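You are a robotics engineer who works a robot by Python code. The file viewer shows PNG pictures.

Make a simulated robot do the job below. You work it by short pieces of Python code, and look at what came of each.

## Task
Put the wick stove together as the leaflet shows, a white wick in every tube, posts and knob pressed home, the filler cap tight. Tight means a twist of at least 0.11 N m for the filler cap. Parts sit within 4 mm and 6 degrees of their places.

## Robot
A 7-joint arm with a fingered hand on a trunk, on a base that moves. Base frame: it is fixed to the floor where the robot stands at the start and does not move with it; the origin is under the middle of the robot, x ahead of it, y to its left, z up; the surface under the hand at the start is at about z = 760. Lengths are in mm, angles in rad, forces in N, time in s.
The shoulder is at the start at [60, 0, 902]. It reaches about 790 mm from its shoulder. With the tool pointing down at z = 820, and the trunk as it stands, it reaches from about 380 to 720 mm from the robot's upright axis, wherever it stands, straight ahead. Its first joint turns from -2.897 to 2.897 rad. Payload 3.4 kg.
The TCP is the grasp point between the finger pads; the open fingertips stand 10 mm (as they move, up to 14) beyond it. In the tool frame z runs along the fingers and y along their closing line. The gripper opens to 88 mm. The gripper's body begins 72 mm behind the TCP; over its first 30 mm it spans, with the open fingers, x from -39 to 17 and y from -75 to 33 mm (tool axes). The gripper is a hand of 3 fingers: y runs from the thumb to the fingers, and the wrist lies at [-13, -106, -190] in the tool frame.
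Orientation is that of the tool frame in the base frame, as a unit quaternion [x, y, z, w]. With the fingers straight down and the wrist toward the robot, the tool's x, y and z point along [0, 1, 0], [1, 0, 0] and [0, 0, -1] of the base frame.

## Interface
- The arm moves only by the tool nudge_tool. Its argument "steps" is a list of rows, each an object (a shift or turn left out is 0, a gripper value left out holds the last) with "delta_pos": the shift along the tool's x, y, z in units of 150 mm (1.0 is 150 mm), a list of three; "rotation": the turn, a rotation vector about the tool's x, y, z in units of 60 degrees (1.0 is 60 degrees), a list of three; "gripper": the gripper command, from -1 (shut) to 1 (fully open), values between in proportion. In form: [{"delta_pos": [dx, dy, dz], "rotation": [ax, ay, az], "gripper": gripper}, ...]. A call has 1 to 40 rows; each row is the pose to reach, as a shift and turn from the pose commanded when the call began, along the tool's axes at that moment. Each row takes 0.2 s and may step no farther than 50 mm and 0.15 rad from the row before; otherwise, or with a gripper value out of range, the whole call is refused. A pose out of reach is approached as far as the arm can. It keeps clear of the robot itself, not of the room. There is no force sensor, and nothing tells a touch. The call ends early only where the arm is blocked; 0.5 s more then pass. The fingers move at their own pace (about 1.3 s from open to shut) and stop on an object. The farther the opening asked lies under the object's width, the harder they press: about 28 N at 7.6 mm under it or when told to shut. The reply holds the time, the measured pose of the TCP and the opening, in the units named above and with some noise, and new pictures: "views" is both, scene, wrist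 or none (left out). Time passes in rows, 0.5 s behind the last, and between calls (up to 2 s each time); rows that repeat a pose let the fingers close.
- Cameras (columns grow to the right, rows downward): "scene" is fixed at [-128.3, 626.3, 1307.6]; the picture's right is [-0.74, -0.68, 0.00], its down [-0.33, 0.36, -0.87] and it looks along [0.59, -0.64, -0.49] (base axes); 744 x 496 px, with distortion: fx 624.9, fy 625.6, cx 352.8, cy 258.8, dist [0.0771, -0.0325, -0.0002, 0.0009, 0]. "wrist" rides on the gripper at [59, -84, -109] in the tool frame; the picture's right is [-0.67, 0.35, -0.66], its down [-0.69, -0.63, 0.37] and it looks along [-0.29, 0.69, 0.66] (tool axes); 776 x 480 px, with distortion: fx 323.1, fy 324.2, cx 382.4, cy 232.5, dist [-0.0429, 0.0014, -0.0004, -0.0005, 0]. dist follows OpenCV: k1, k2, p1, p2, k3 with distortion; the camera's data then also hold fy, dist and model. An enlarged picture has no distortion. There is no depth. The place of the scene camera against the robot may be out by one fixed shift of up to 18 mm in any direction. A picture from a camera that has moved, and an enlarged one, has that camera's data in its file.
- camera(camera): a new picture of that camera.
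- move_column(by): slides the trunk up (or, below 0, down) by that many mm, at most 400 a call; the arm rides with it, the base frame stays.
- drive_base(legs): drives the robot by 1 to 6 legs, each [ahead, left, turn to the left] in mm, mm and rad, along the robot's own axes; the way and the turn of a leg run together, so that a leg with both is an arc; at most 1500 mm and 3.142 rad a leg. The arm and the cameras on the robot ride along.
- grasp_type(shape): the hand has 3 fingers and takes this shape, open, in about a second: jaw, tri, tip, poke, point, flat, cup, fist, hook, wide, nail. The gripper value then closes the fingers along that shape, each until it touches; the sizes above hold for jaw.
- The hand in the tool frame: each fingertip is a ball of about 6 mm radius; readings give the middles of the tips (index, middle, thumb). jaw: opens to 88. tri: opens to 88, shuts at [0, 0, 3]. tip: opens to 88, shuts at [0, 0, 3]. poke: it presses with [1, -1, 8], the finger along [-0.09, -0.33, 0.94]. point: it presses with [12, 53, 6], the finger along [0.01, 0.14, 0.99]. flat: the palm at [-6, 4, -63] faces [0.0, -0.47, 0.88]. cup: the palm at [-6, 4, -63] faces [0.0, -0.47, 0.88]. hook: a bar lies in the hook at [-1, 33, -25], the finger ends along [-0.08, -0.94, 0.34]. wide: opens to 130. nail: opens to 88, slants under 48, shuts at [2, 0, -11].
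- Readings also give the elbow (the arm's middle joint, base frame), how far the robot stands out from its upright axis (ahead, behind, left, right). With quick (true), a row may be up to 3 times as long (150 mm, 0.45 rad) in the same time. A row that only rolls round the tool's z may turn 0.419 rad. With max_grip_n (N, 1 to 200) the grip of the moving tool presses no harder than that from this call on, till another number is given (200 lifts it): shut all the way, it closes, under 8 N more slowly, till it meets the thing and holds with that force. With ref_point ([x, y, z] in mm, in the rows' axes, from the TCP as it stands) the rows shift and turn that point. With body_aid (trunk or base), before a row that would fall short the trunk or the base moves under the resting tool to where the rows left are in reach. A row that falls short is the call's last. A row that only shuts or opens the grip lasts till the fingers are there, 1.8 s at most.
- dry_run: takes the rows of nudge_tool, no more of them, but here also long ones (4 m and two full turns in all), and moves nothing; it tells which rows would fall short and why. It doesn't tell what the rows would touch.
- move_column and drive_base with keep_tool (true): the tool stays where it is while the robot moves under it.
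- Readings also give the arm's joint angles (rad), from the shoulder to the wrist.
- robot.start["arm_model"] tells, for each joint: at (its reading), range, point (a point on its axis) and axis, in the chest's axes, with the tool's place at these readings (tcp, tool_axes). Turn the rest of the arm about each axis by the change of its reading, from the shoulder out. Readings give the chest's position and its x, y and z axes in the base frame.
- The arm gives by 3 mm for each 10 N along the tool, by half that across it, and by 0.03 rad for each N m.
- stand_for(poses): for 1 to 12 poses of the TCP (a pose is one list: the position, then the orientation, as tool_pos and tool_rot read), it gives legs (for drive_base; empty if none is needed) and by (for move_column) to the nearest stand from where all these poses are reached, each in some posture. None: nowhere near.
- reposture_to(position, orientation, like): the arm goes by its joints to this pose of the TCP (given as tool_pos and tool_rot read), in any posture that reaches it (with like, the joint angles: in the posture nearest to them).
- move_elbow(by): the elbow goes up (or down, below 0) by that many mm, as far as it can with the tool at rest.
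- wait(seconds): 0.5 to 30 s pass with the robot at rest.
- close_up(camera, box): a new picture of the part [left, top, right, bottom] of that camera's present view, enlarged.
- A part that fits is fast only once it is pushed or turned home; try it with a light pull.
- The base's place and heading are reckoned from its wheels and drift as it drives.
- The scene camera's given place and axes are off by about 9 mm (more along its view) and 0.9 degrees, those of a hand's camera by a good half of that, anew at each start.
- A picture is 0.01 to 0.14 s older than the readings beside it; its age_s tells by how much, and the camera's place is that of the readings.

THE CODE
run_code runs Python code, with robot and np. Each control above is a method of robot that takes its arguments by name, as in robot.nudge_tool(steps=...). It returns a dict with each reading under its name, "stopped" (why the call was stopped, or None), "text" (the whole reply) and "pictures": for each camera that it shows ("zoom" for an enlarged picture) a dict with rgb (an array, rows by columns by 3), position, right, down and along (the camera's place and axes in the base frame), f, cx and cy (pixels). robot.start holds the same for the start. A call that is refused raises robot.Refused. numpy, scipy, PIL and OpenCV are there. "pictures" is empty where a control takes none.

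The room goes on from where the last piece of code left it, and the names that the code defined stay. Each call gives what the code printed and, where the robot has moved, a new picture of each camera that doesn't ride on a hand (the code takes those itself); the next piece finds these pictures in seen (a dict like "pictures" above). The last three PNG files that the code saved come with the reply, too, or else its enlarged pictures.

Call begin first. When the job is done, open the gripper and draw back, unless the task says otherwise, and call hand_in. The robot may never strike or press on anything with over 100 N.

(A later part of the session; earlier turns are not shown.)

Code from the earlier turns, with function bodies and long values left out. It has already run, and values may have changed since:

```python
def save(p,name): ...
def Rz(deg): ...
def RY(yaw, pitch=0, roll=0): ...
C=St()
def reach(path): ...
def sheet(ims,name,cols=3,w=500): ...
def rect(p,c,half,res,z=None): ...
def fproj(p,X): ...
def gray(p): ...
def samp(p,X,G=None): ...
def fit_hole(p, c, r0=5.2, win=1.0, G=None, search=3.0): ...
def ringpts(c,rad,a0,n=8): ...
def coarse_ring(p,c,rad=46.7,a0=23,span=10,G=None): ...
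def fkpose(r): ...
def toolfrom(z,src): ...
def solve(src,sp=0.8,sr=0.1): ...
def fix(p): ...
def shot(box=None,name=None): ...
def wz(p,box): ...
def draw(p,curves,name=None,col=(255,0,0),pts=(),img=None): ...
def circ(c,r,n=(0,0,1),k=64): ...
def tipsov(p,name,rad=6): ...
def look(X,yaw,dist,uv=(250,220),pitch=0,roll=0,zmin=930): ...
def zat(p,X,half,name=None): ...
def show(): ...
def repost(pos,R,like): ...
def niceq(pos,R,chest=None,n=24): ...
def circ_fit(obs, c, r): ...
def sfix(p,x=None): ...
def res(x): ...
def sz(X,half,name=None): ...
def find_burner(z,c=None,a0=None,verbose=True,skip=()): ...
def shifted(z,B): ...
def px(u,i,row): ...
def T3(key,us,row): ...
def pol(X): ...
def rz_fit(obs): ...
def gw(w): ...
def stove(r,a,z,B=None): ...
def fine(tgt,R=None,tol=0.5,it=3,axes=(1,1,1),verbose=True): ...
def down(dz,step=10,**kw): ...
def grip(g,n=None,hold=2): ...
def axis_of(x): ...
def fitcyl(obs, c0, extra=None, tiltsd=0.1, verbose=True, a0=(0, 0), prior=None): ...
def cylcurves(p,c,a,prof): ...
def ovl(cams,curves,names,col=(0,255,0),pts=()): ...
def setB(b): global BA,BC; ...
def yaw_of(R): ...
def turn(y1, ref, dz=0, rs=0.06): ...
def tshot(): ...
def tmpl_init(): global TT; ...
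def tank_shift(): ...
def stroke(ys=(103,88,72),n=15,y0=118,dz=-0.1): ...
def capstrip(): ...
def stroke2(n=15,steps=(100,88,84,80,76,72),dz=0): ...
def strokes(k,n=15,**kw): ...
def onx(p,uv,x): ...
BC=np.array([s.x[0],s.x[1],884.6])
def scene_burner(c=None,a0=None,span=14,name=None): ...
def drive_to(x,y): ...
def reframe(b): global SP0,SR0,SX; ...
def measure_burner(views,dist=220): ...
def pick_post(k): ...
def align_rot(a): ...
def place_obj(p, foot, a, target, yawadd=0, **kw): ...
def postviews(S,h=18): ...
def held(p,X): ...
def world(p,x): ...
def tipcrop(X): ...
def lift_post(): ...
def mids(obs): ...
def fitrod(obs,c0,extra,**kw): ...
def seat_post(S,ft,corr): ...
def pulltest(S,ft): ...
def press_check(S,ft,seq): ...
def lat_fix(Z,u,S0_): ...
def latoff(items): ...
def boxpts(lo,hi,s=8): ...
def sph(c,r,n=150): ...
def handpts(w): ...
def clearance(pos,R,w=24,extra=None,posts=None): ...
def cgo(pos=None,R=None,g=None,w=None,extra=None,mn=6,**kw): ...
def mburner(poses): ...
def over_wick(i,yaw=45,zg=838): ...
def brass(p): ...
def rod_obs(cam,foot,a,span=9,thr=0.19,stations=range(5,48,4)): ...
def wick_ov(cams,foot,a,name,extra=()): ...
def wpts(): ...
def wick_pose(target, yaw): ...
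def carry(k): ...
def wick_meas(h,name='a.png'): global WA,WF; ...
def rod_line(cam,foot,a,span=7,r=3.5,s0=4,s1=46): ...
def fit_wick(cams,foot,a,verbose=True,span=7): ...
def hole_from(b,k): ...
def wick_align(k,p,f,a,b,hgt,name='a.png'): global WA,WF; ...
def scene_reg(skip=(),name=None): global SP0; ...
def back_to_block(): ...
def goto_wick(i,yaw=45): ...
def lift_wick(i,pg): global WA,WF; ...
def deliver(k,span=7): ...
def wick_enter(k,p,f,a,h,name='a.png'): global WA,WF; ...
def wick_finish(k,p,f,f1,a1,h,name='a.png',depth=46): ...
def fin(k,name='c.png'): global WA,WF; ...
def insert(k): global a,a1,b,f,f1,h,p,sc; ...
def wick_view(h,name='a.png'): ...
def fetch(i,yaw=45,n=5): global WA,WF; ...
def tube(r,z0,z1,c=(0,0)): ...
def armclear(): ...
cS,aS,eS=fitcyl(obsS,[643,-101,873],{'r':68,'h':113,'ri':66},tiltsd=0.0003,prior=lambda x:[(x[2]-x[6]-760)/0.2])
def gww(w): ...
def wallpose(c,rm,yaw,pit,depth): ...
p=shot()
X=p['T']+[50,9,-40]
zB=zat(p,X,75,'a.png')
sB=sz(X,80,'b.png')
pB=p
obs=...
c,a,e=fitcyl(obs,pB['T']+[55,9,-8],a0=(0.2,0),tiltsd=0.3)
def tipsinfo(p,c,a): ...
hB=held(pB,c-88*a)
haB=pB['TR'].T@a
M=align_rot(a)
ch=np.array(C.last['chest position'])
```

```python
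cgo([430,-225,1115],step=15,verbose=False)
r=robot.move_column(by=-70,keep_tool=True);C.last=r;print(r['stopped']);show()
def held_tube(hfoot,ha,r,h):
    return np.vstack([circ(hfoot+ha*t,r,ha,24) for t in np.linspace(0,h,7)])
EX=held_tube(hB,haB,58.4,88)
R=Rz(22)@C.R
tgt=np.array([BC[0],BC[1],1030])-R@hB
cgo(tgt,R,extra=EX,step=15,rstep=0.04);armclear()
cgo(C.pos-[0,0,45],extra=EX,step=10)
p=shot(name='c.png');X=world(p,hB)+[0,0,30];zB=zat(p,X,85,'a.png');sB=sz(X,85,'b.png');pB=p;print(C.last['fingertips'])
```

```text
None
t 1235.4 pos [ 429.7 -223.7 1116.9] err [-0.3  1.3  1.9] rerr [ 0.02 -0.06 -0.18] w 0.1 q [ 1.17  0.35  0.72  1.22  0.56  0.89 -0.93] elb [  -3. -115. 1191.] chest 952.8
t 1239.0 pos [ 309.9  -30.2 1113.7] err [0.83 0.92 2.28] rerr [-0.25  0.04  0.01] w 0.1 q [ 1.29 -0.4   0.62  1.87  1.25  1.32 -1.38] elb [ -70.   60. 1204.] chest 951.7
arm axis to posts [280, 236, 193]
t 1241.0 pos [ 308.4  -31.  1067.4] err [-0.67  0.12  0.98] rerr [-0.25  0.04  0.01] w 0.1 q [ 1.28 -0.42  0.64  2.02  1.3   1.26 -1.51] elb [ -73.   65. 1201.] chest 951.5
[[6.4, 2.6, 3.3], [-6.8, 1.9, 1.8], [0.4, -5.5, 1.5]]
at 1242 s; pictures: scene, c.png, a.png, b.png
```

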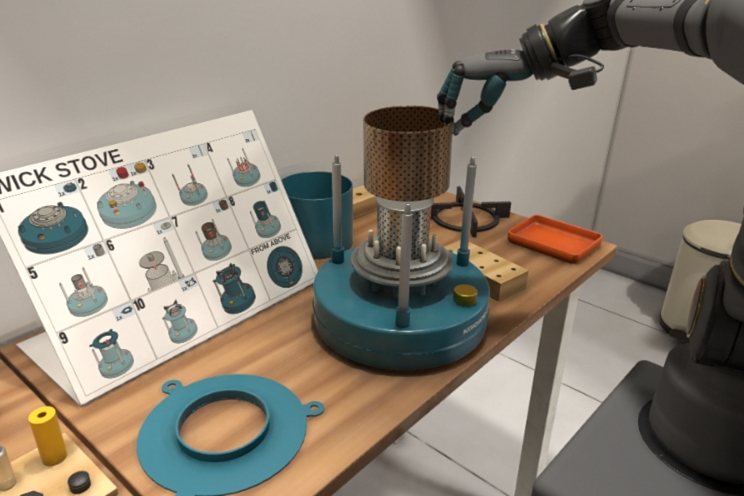

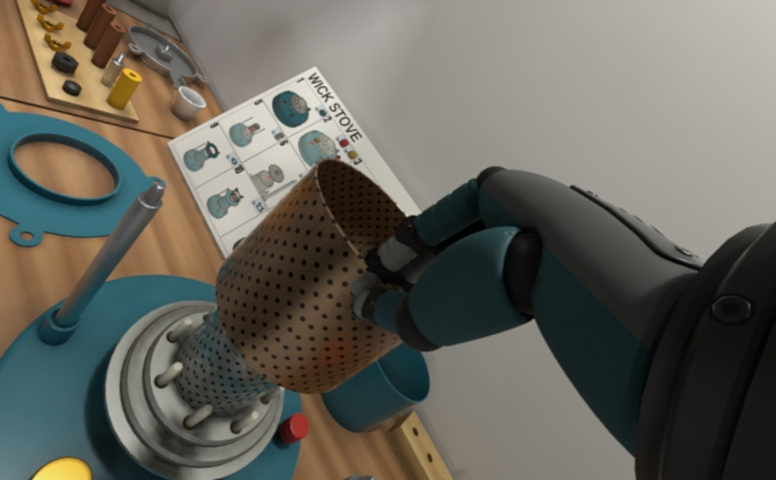

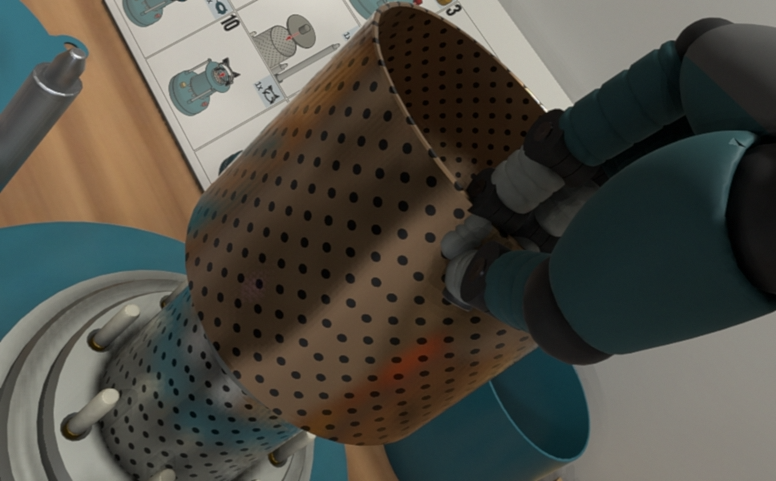

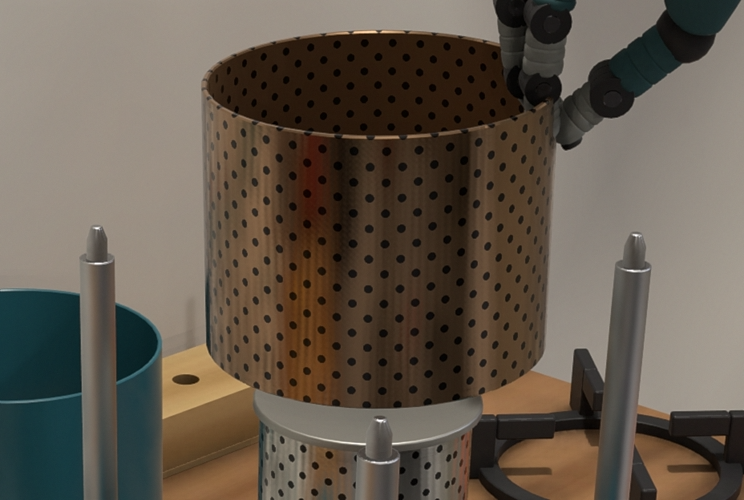

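```python
obs=[(zB,'c',0,'r',[(372,25),(380,8),(398,3),(440,18),(490,55),(535,103),(382,72),(415,135),(452,185)]),
(zB,'c','h','r',[(186,262),(195,308),(222,360),(265,407),(315,435),(365,445)]),(zB,'s',0,'r',[(320,72),(215,183),(430,420),(515,362)]),
(sB,'c',0,'r',[(201,86),(225,59),(290,38),(380,30),(460,35),(225,115),(300,135),(390,140),(470,133),(525,115)]),(sB,'s',0,'r',[(203,160),(206,320),(553,180),(546,330)]),
(sB,'c','h','r',[(222,370),(280,397),(375,408),(470,398),(525,373)])]
c,a,e=fitcyl(obs,world(pB,hB)+[0,0,88],{'r':58.3,'h':88},tiltsd=0.3)
foot=c-a*e[1];print('foot',foot,held(pB,foot),hB);tipsinfo(pB,c,a)
cv=[circ(c,e[0],a),circ(foot,e[0],a),circ(BC+[0,0,77],39.4),circ(BC,52),circ([BC[0],BC[1],865],73.7)]
ovl([zB,sB],cv,['a.png','b.png'],pts=[stove(111.4,t,1003.5) for t in (0,120,240)])
```

```text
top [ 357.96    0.62 1073.53] tilt deg [0.55 1.86] {'r': np.float64(57.83), 'h': np.float64(89.88)} rms mm 0.42 max 1.45
foot [357.1   -2.29 983.71] [-1.83 19.45 98.98] [-0.83 21.46 97.81]
depth 9.6 radius 55.4
depth 8.9 radius 56.8
depth 11.5 radius 63.2
at 1242 s; pictures: a.png, b.png
```

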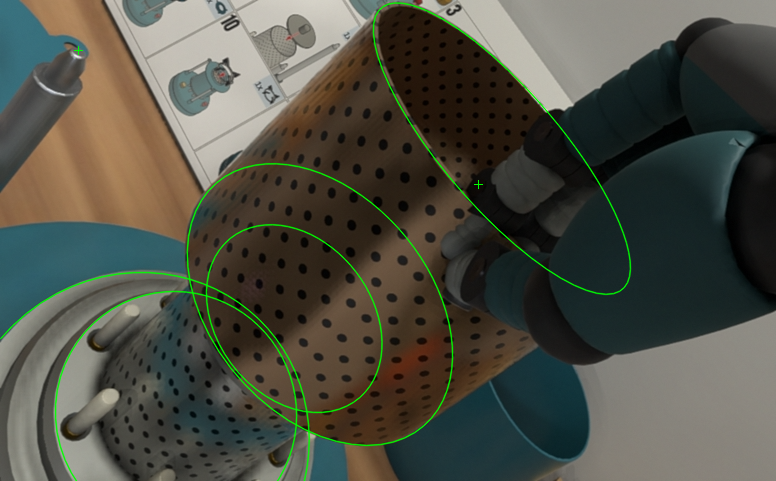

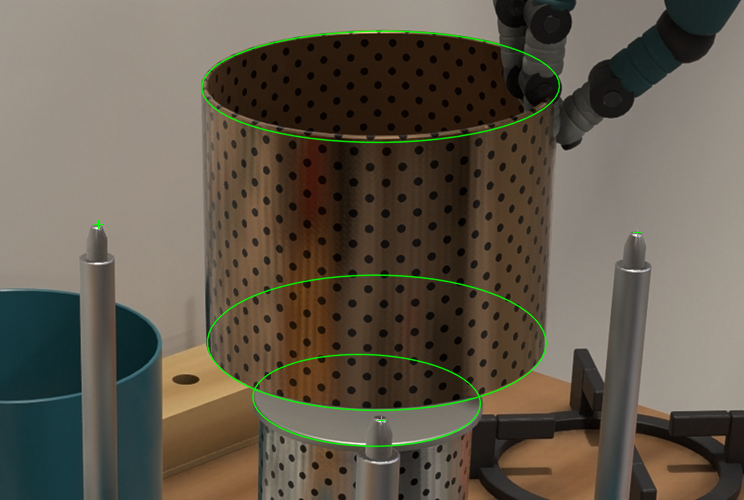

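```python
hB=held(pB,foot);haB=pB['TR'].T@a;hO=e[1];rO=e[0]
place_obj(pB,foot,a,[BC[0],BC[1],975],step=8,rstep=0.03)
cgo(C.pos-[0,0,55],step=8,verbose=False)
p=shot();print(world(p,hB))
cgo(C.pos+np.r_[(BC-world(p,hB))[:2]*0.7,-22],step=5);armclear()
p=shot(name='c.png');X=world(p,hB)+[0,0,25];zB=zat(p,X,85,'a.png');sB=sz(X,85,'b.png');pB=p;print(C.last['fingertips'],world(p,hB))
ft=world(p,hB);a=p['TR']@haB
cv=[circ(ft+a*hO,rO,a),circ(ft,rO,a),circ([BC[0],BC[1],865],73.7)]
ovl([zB,sB],cv,['a.png','b.png'])
```

```text
t 1242.5 pos [ 310.1  -30.8 1056.9] err [0.32 1.06 0.64] rerr [-0.23  0.08 -0.06] w 0.1 q [ 1.27 -0.4   0.64  2.06  1.33  1.25 -1.55] elb [ -69.   60. 1202.] chest 951.5
[359.18   0.06 919.29]
t 1246.4 pos [311.3 -32.3 979.2] err [ 1.93 -0.15 -0.06] rerr [-0.23  0.08 -0.06] w 0.1 q [ 1.26 -0.32  0.7   2.26  1.43  1.11 -1.8 ] elb [ -62.   44. 1207.] chest 952.1
arm axis to posts [217, 158, 73]
[[6.4, 2.6, 3.3], [-6.8, 1.9, 1.8], [0.4, -5.5, 1.5]] [360.23  -0.32 897.72]
at 1247 s; pictures: scene, c.png, a.png, b.png
```

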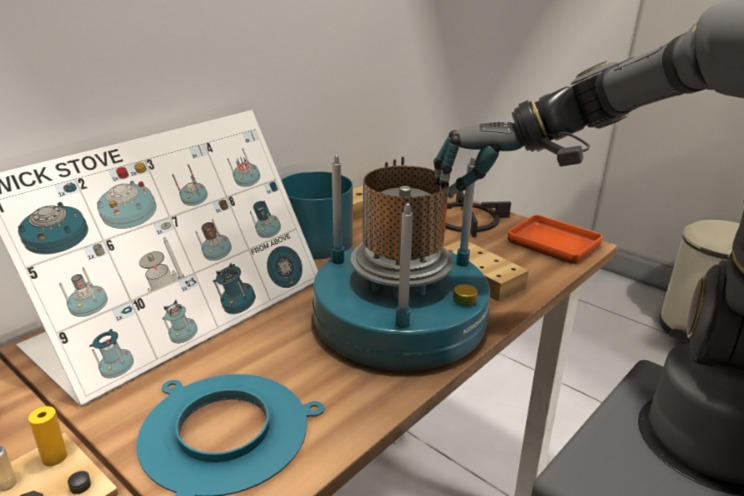

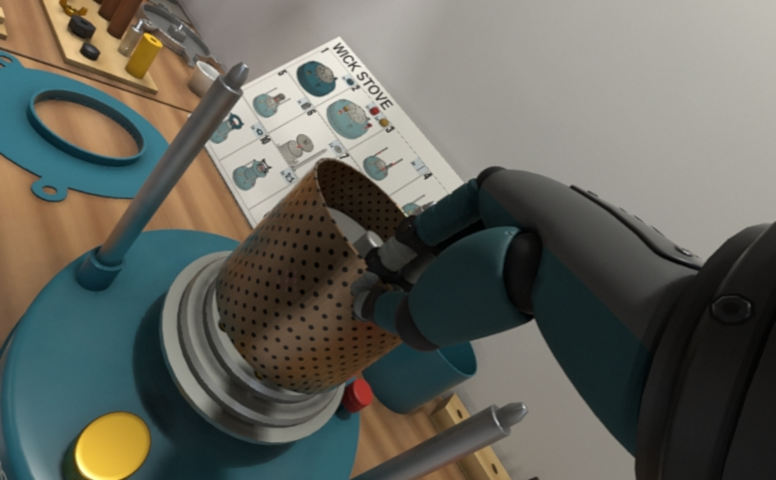

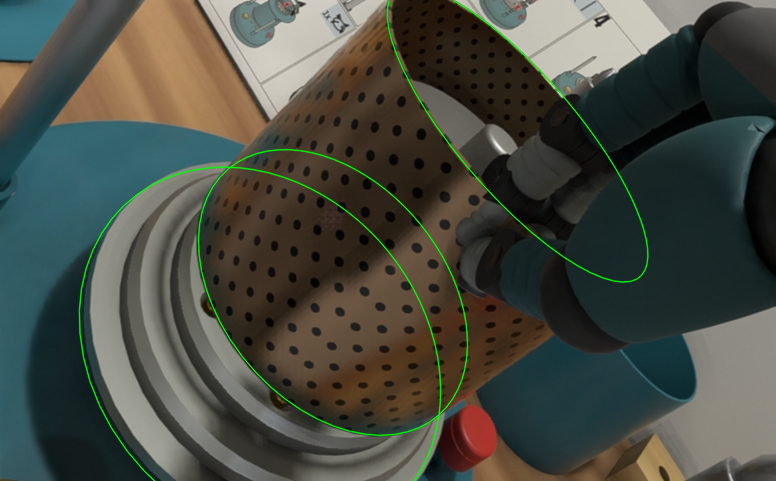

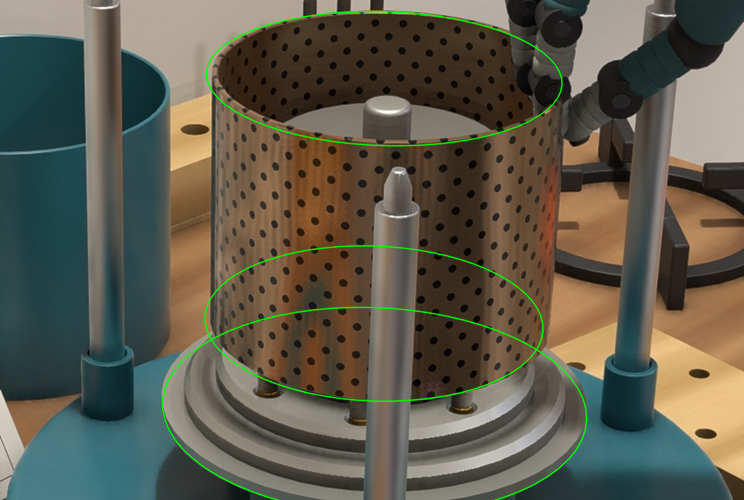

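```python
for dz in (10,5,3,2,2):
    down(dz,step=4,verbose=False);p=shot();print(round(C.pos[2],1),p['T']-C.pos,world(p,hB),p['r']['fingertips'])
armclear()
p=shot(name='c.png');X=world(p,hB)+[0,0,25];zB=zat(p,X,85,'a.png');sB=sz(X+[0,0,10],85,'b.png');pB=p
cv=[circ([BC[0],BC[1],877+89],58),circ([BC[0],BC[1],877],58),circ([BC[0],BC[1],865],73.7)]
ovl([sB],cv,['b.png'])
```

```text
969.3 [-0.2   0.45  0.73] [358.61  -0.19 887.88] [[6.4, 2.6, 3.3], [-8.2, 2.3, 2.3], [0.4, -5.5, 1.5]]
964.3 [ 0.33 -1.04  1.43] [359.27  -1.57 883.7 ] [[6.4, 2.6, 3.3], [-8.2, 2.3, 2.3], [0.4, -5.5, 1.5]]
961.3 [0.38 0.33 1.81] [359.19  -0.15 881.02] [[6.4, 2.6, 3.3], [-8.2, 2.3, 2.3], [0.4, -5.5, 1.5]]
959.3 [ 0.35 -0.1   1.2 ] [359.2   -0.75 878.37] [[7.9, 1.9, 3.0], [-7.7, 1.5, 2.6], [-0.4, -4.7, 2.1]]
957.3 [ 1.37 -0.7   2.45] [360.32  -1.23 877.72] [[7.9, 1.9, 3.0], [-7.7, 1.5, 2.6], [-0.4, -4.7, 2.1]]
arm axis to posts [214, 153, 62]
at 1254 s; pictures: scene, c.png, a.png, b.png
```

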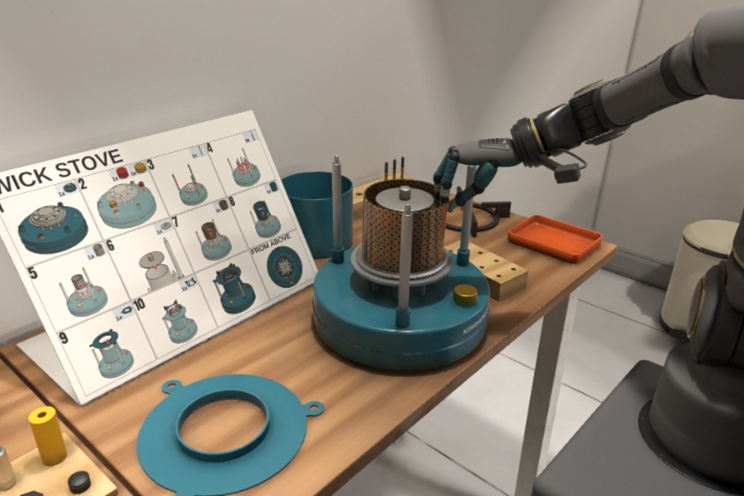

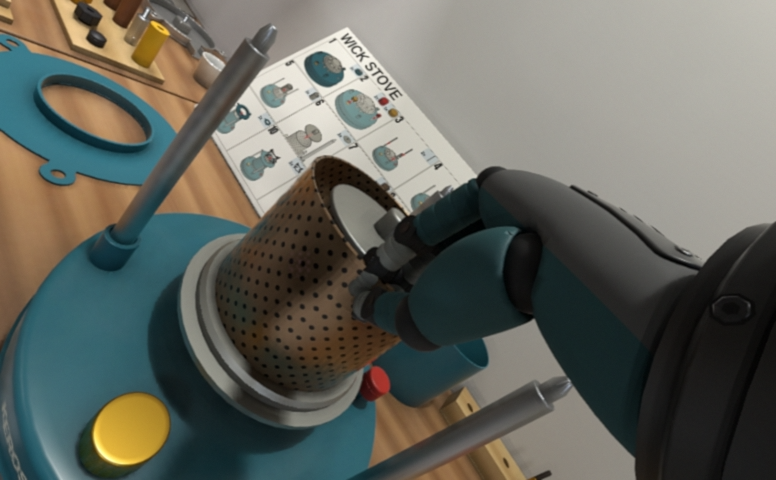

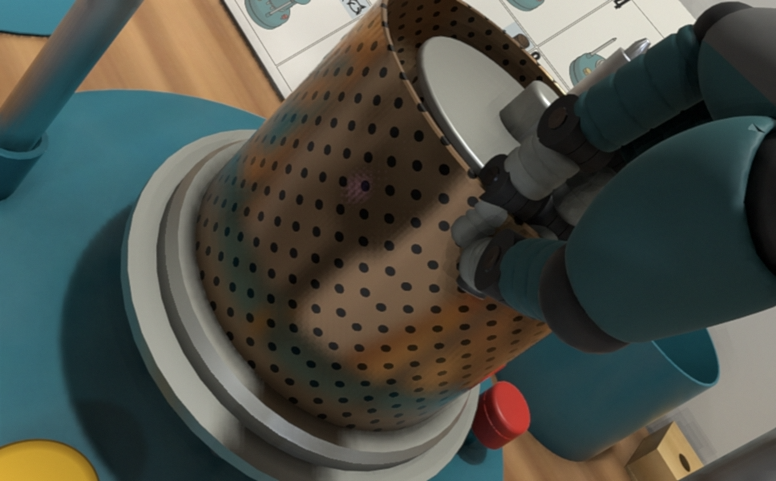

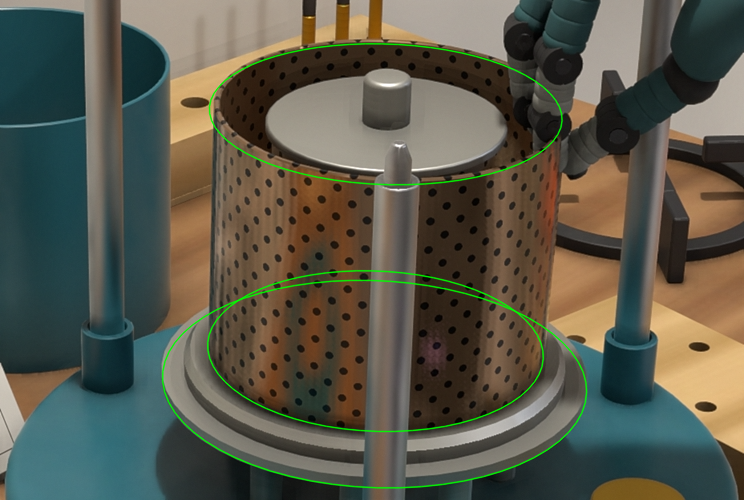

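```python
down(1,step=2,verbose=False)
grip(gw(9),None,3)
p=shot();z=zat(p,p['T'],30,'a.png');s=sz(p['T']+[15,10,0],35,'b.png');print(p['T'])
```

```text
grip w 7.9 [[8.1, 9.6, 3.0], [-8.1, 8.9, 2.3], [0.3, -11.9, 2.3]]
[310.07 -32.89 957.89]
at 1256 s; pictures: scene, a.png, b.png
```

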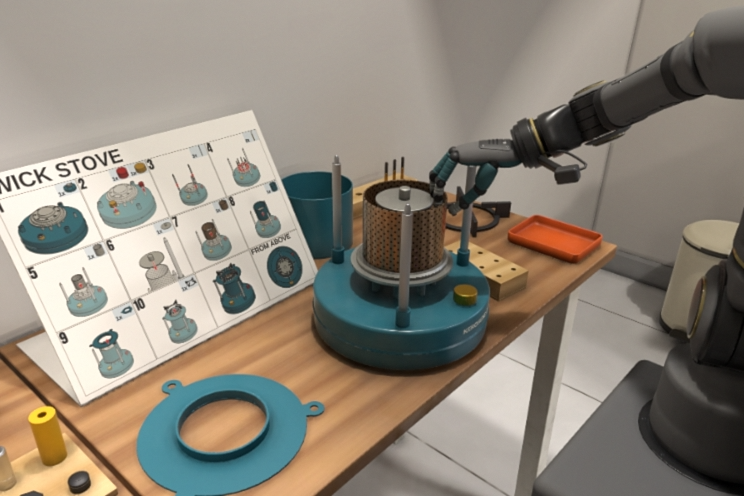

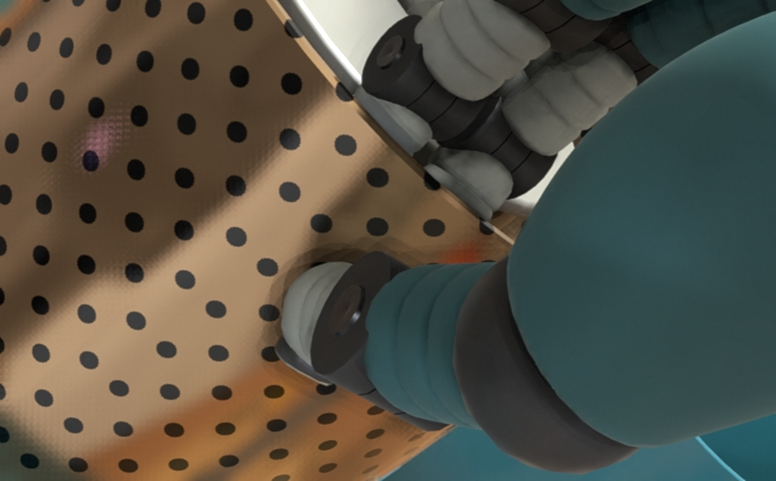

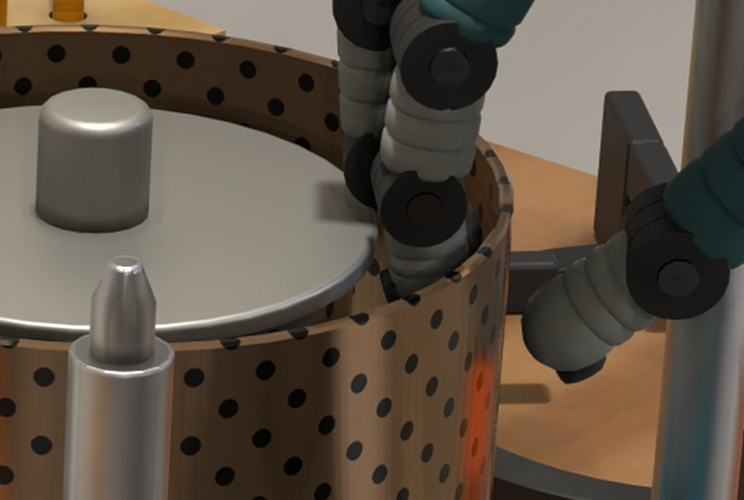

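```python
down(-20,step=4,verbose=False)
cgo(C.pos+[0,0,60],step=12,verbose=False)
cgo([330,-10,1075],RY(20,0),gw(30),step=15,rstep=0.08)
p=shot(name='c.png');zB=zat(p,BC+[0,0,45],80,'a.png');sB=sz(BC+[0,0,40],85,'b.png');pB=p
cv=[circ([BC[0],BC[1],877+89],58),circ([BC[0],BC[1],877],58),circ([BC[0],BC[1],865],73.7),circ(BC+[0,0,77],39.4)]
ovl([zB,sB],cv,['a.png','b.png'])
```

```text
t 1261.1 pos [ 330.3  -10.  1076.4] err [0.3 0.  1.4] rerr [-0.07 -0.09 -0.05] w 28.1 q [ 1.52 -0.4   1.05  1.66  0.82  1.24 -0.86] elb [ -43.   68. 1196.] chest 951.6
at 1262 s; pictures: scene, c.png, a.png, b.png
```

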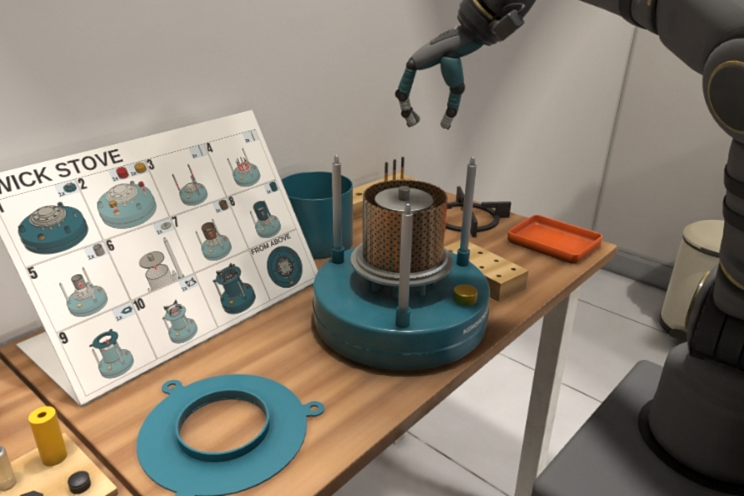

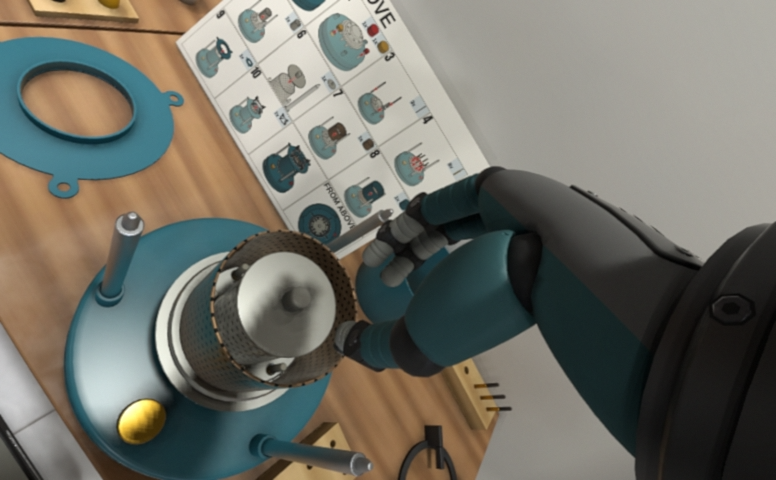

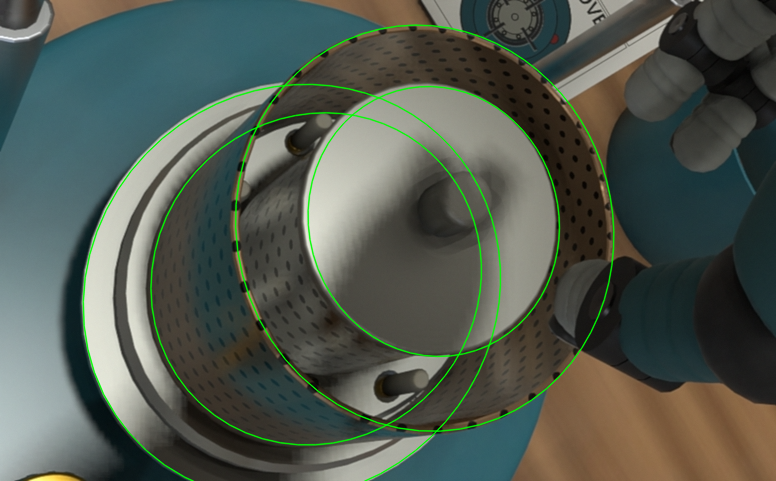

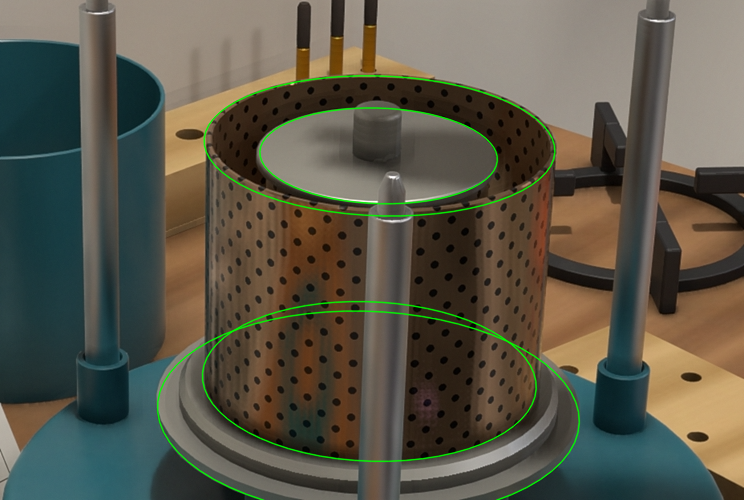

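```python
r=robot.move_column(by=50,keep_tool=True);C.last=r
tp,R=wallpose(cS,68.2,31,-24,13)
print(tp,niceq(tp,R),niceq(tp+[0,0,260],R))
cgo([450,-130,1090],R,gw(24),verbose=False);armclear()
cgo(tp+[0,0,130],R,verbose=False);armclear()
cgo(tp+[0,0,45],R);armclear()
p=shot(name='c.png');z=zat(p,cS-[0,0,45],95,'b.png');zS3=z
draw(z,[circ(cS,69),circ(cS-[0,0,116],69)],'a.png',(0,255,0))
```

```text
[ 581.29 -133.86  865.69] [ 0.46  1.13  0.12  0.83  1.11  0.82 -1.64] None
arm axis to posts [248, 318, 189]
arm axis to posts [207, 275, 136]
t 1268.1 pos [ 581.2 -134.4  911.5] err [-0.09 -0.54  0.81] rerr [-0.12 -0.   -0.08] w 22.9 q [ 0.74  1.21  0.88  0.8   0.17  0.72 -1.23] elb [ 136. -168. 1074.] chest 1000.9
arm axis to posts [197, 279, 109]
at 1269 s; pictures: scene, c.png, b.png, a.png
```

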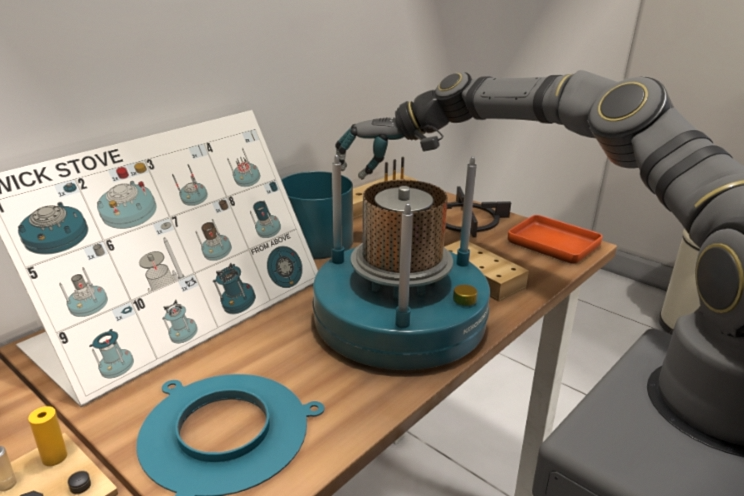

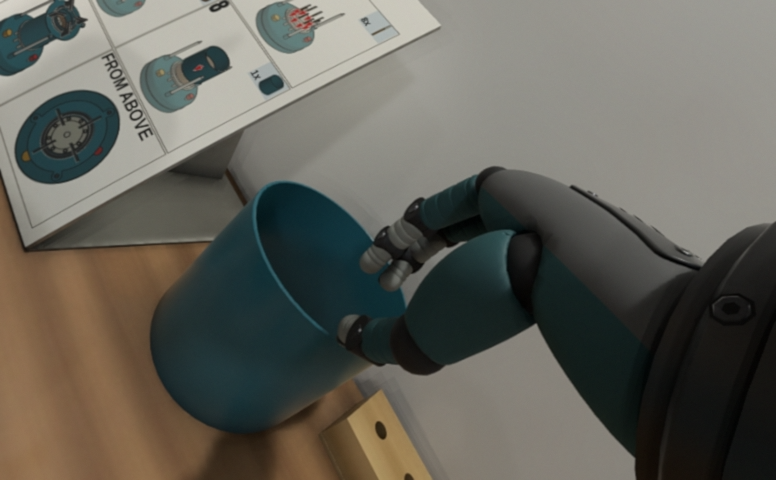

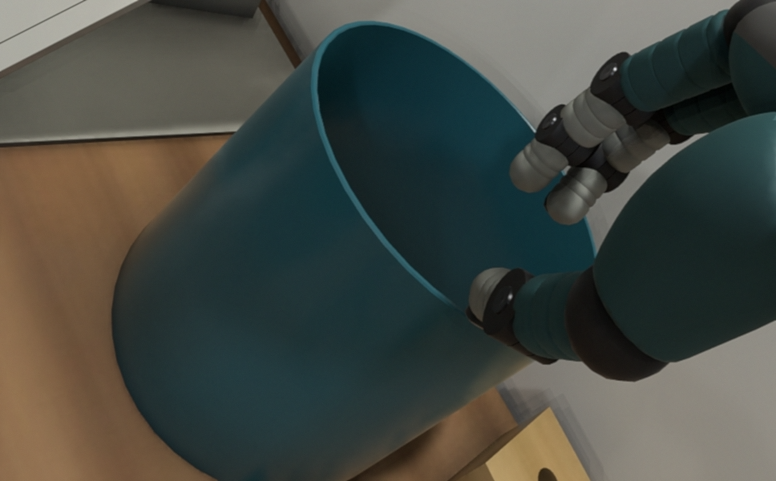

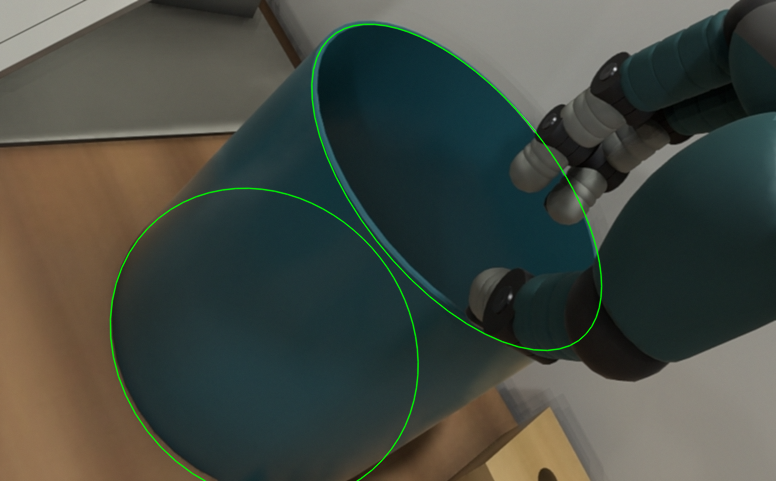

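```python
p=fine(tp+[0,0,25]);armclear()
down(25,step=6);p=shot();print(p['T']-tp);assert armclear()>65
z0=zat(p,p['T']+[50,30,-35],85)
grip(-1,25,3)
p=shot();print(p['T']-C.pos);z1=zat(p,p['T']+[50,30,-35],85)
down(-15,step=3)
ims=[z0['rgb'],z1['rgb']]
for i in range(2):
    p=shot();z=zat(p,p['T']+[50,30,-35],85);ims.append(z['rgb']);print(p['T']-C.pos,p['r']['fingertips'],p['r']['t'])
    if i<1:robot.wait(seconds=2)
sheet(ims,'a.png',2,640);s=sz(p['T']+[40,25,-20],80,'b.png');save(z,'c.png');zB=z;pB=p;sB=s
```

```text
fine 3 T [ 580.56 -133.72  891.75] e [ 0.74 -0.14 -1.06] off [ 0.84 -0.38  1.46] tilt [ 0.04  0.17 -0.01]
arm axis to posts [196, 280, 104]
t 1273.9 pos [ 579.1 -133.   867.1] err [-0.61  0.35  1.81] rerr [-0.06  0.09 -0.05] w 22.9 q [ 0.76  1.28  0.9   0.85  0.18  0.64 -1.32] elb [ 136. -171. 1055.] chest 1000.9
[-1.59  0.41  0.8 ]
arm axis to posts [195, 276, 98]
grip w 0.0 [[9.4, 4.0, 1.5], [-6.4, 2.4, 3.1], [0.2, -4.1, 0.8]]
[ 0.52 -0.31  1.04]
t 1278.5 pos [ 579.6 -133.6  881.6] err [-0.11 -0.25  1.31] rerr [-0.03  0.2   0.02] w 0.0 q [ 0.76  1.25  0.89  0.84  0.18  0.67 -1.29] elb [ 135. -172. 1064.] chest 1001.3
[0.67 0.02 1.35] [[4.4, 5.7, 2.0], [-6.4, 2.4, 3.1], [-0.2, -3.3, 1.5]] 1279.0
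[0.76 0.08 1.2 ] [[4.8, 5.1, 1.5], [-6.4, 2.4, 3.1], [-1.2, -3.5, 1.0]] 1281.5
at 1281 s; pictures: scene, a.png, b.png, c.png
```

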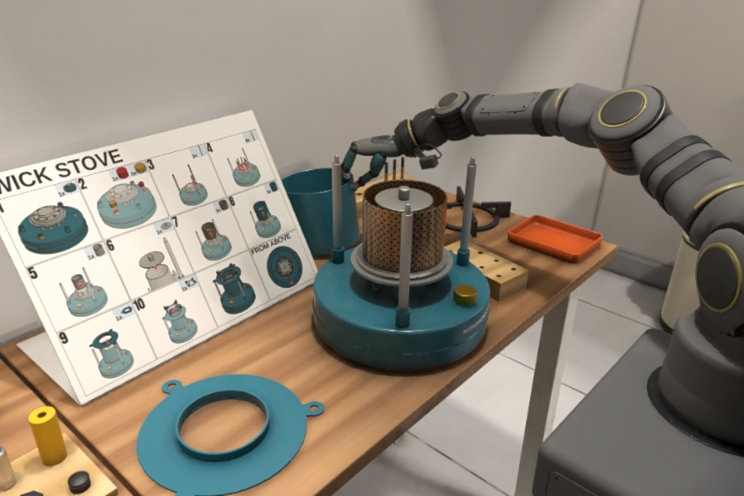

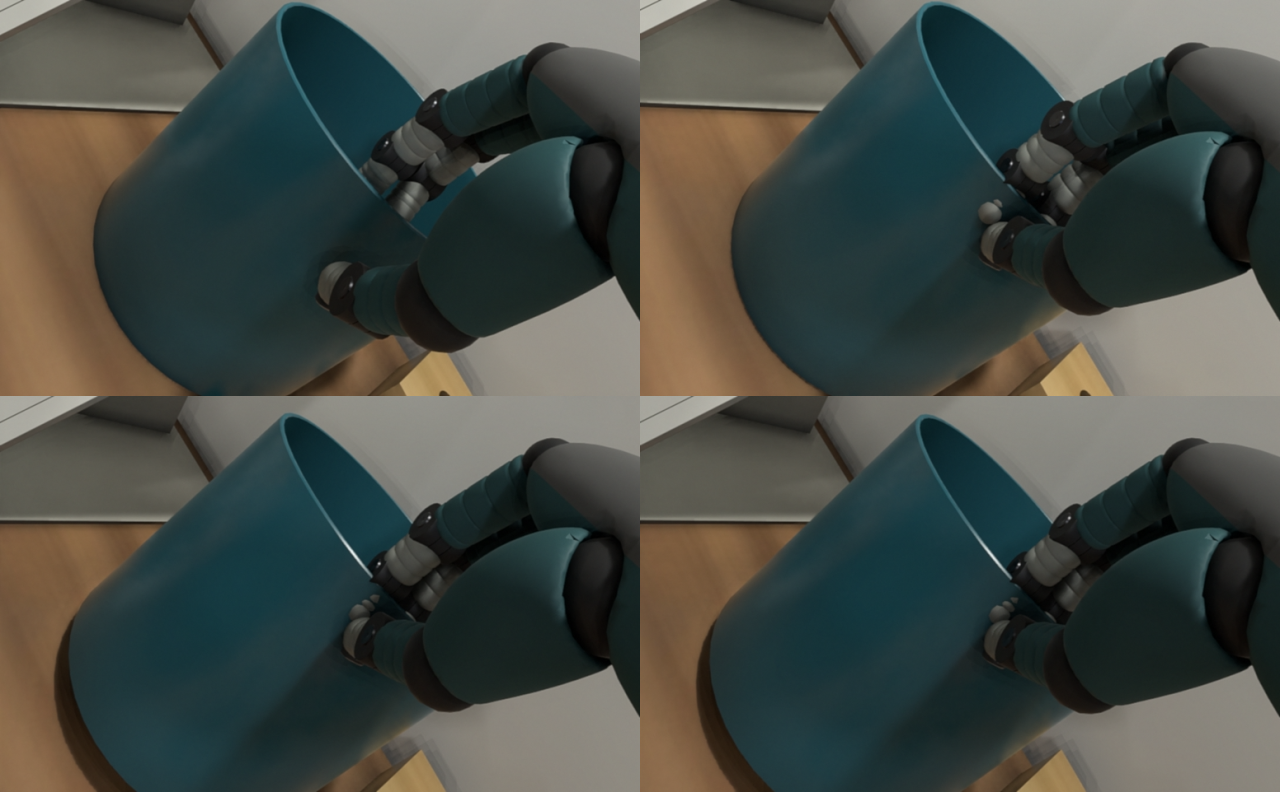

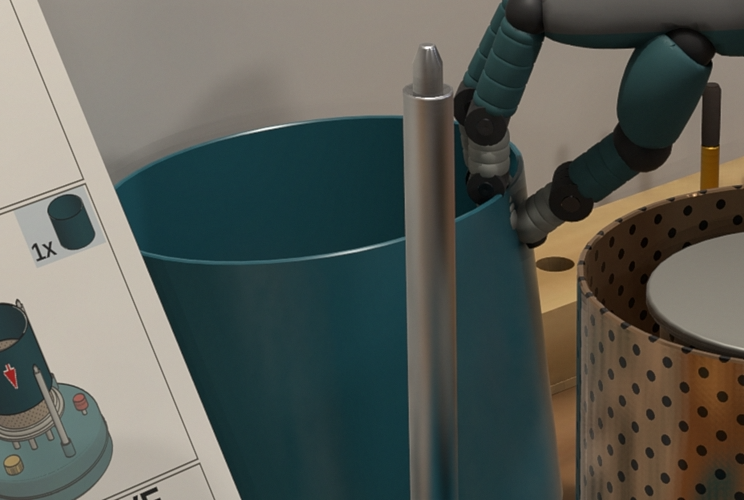

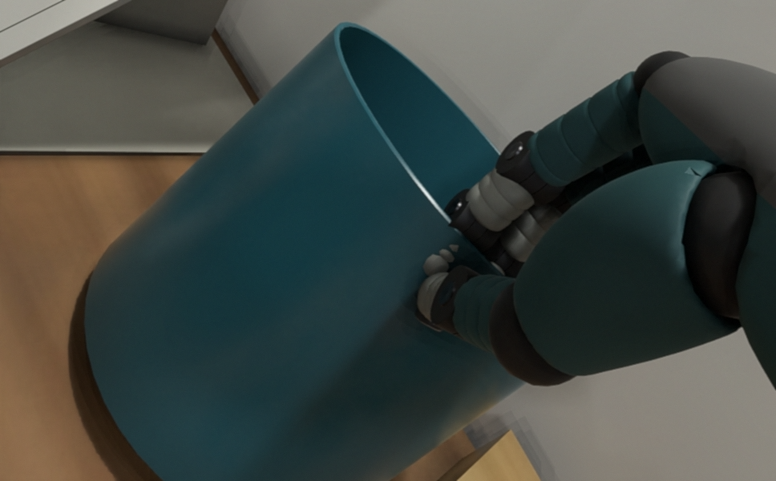

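```python
down(-25,step=4)
ims=[]
for i in range(2):
    p=shot();z=zat(p,p['T']+[45,27,-45],95);ims.append(z['rgb']);print(p['T']-C.pos,p['r']['fingertips'],p['r']['t'])
    if i<1:robot.wait(seconds=3)
sheet(ims,'c.png',2,640);s=sz(p['T']+[40,25,-40],90,'b.png');save(z,'a.png');zB=z;pB=p;sB=s
```

```text
t 1283.5 pos [ 580.4 -132.3  906. ] err [0.69 1.05 0.71] rerr [ 0.19  0.08 -0.01] w 0.8 q [ 0.75  1.2   0.89  0.84  0.18  0.69 -1.25] elb [ 135. -169. 1075.] chest 1001.3
[0.7  0.69 1.37] [[4.8, 5.1, 1.5], [-8.6, 3.1, 2.8], [-1.2, -3.5, 1.0]] 1284.0
[0.7  0.64 1.32] [[4.8, 5.1, 1.5], [-8.6, 3.1, 2.8], [-1.6, -4.3, 1.0]] 1287.5
at 1287 s; pictures: scene, c.png, b.png, a.png
```

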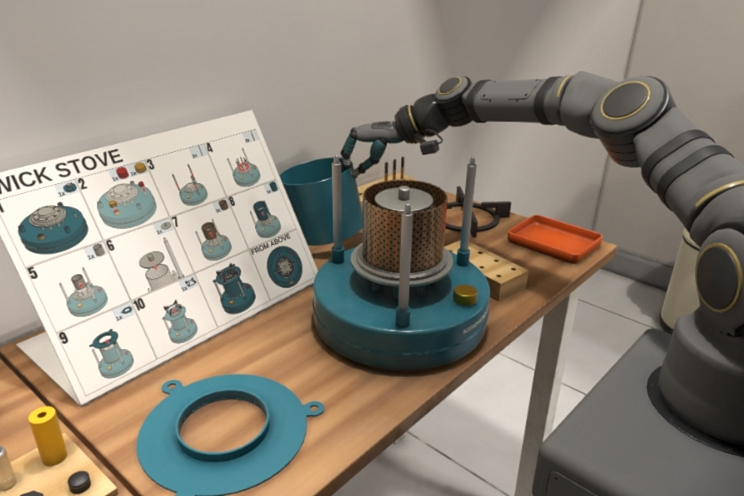

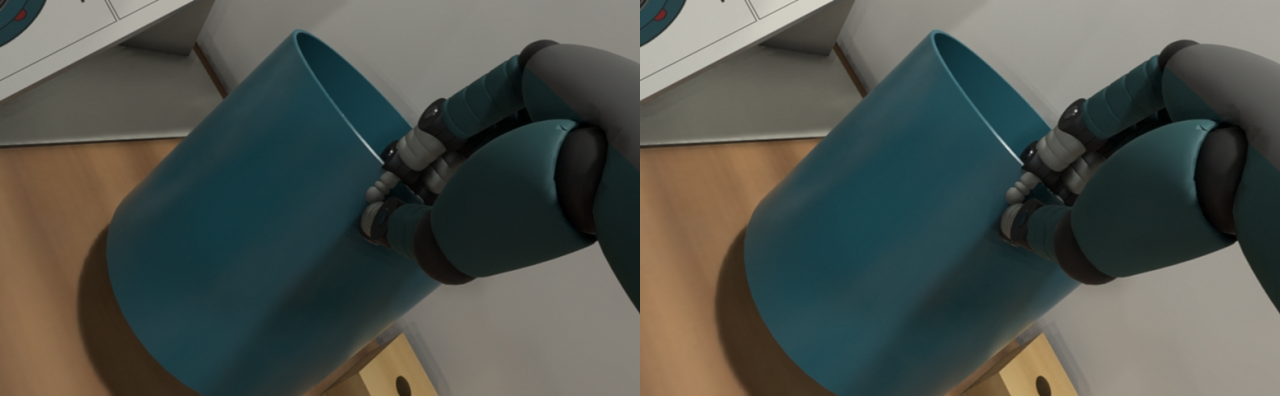

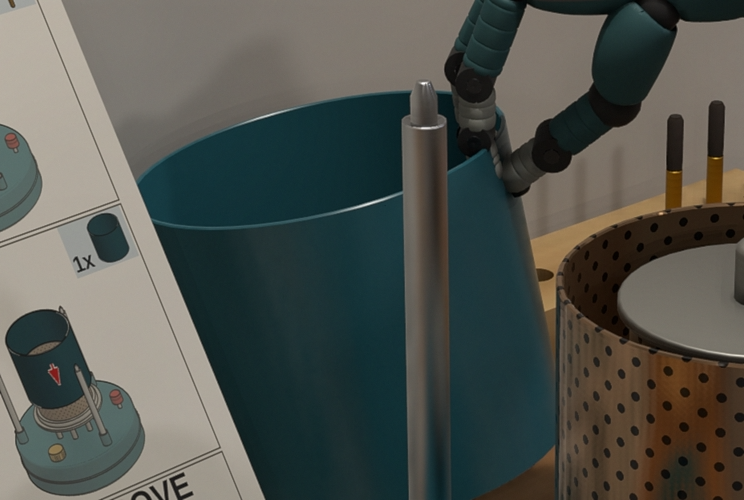

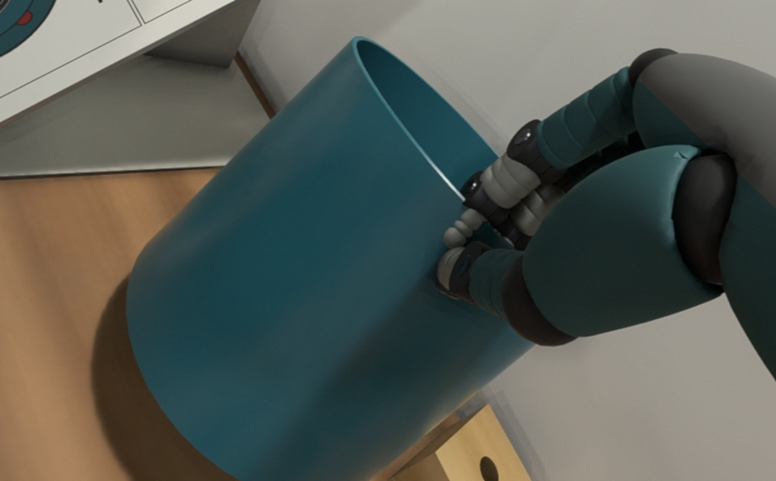

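```python
cgo(C.pos+[-8,-25,50],step=8,verbose=False)
cgo([545,-190,1040],RY(31,-38),step=10,rstep=0.025);armclear()
p=shot();X=p['T']+[58,35,-45];zB=zat(p,X,100,'a.png');sB=sz(X,90,'b.png');pB=p;print(C.last['fingertips'])
ch=np.array(C.last['chest position'])
for cz in (1000,950,900):
  for yaw in (25,32,38):
    out=[]
    for z in (975,1125):
        R=RY(yaw,-39);tp=np.array([BC[0],BC[1],z])-68*Rz(yaw)@[1,0,0]
        q=niceq(tp,R,chest=np.r_[ch[:2],cz],n=5);out.append(None if q is None else q.round(2).tolist())
    print(cz,yaw,round(clearance(tp-[0,0,150],R,10),1),out)
```

```text
t 1292.0 pos [ 544.1 -189.5 1040.4] err [-0.9  0.5  0.4] rerr [-0.16 -0.06 -0.26] w 0.2 q [ 1.01  1.07  1.09  0.9   0.33  0.81 -1.35] elb [  86. -202. 1112.] chest 1001.3
arm axis to posts [266, 349, 199]
[[4.8, 5.1, 1.5], [-8.1, 2.7, 3.3], [-2.4, -5.1, 0.1]]
1000 25 49.0 [None, [0.49, -0.51, -0.02, 2.31, 1.43, 0.92, -1.68]]
1000 32 38.8 [None, [0.57, -0.38, -0.02, 2.22, 1.42, 1.1, -1.75]]
1000 38 29.3 [[0.62, -0.0, -0.01, 2.39, 1.61, 1.2, -2.37], [0.63, -0.27, 0.0, 2.13, 1.41, 1.24, -1.79]]
950 25 49.0 [None, [0.52, -0.51, -0.01, 2.16, 1.32, 0.96, -1.49]]
950 32 38.8 [[0.6, -0.24, 0.01, 2.44, 1.62, 1.09, -2.16], [0.57, -0.4, -0.01, 2.07, 1.34, 1.13, -1.57]]
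950 38 29.3 [[0.61, -0.13, -0.01, 2.34, 1.53, 1.2, -2.17], [0.62, -0.29, -0.0, 1.98, 1.35, 1.27, -1.62]]
900 25 49.0 [[0.49, -0.46, -0.03, 2.44, 1.56, 0.91, -1.91], [0.53, -0.49, 0.01, 1.98, 1.23, 1.01, -1.31]]
900 32 38.8 [[0.58, -0.33, -0.01, 2.34, 1.51, 1.09, -1.95], [0.58, -0.38, -0.01, 1.9, 1.28, 1.17, -1.4]]
900 38 29.3 [[0.65, -0.22, 0.02, 2.25, 1.47, 1.22, -1.97], [0.62, -0.28, -0.01, 1.81, 1.3, 1.3, -1.46]]
at 1293 s; pictures: scene, a.png, b.png
```

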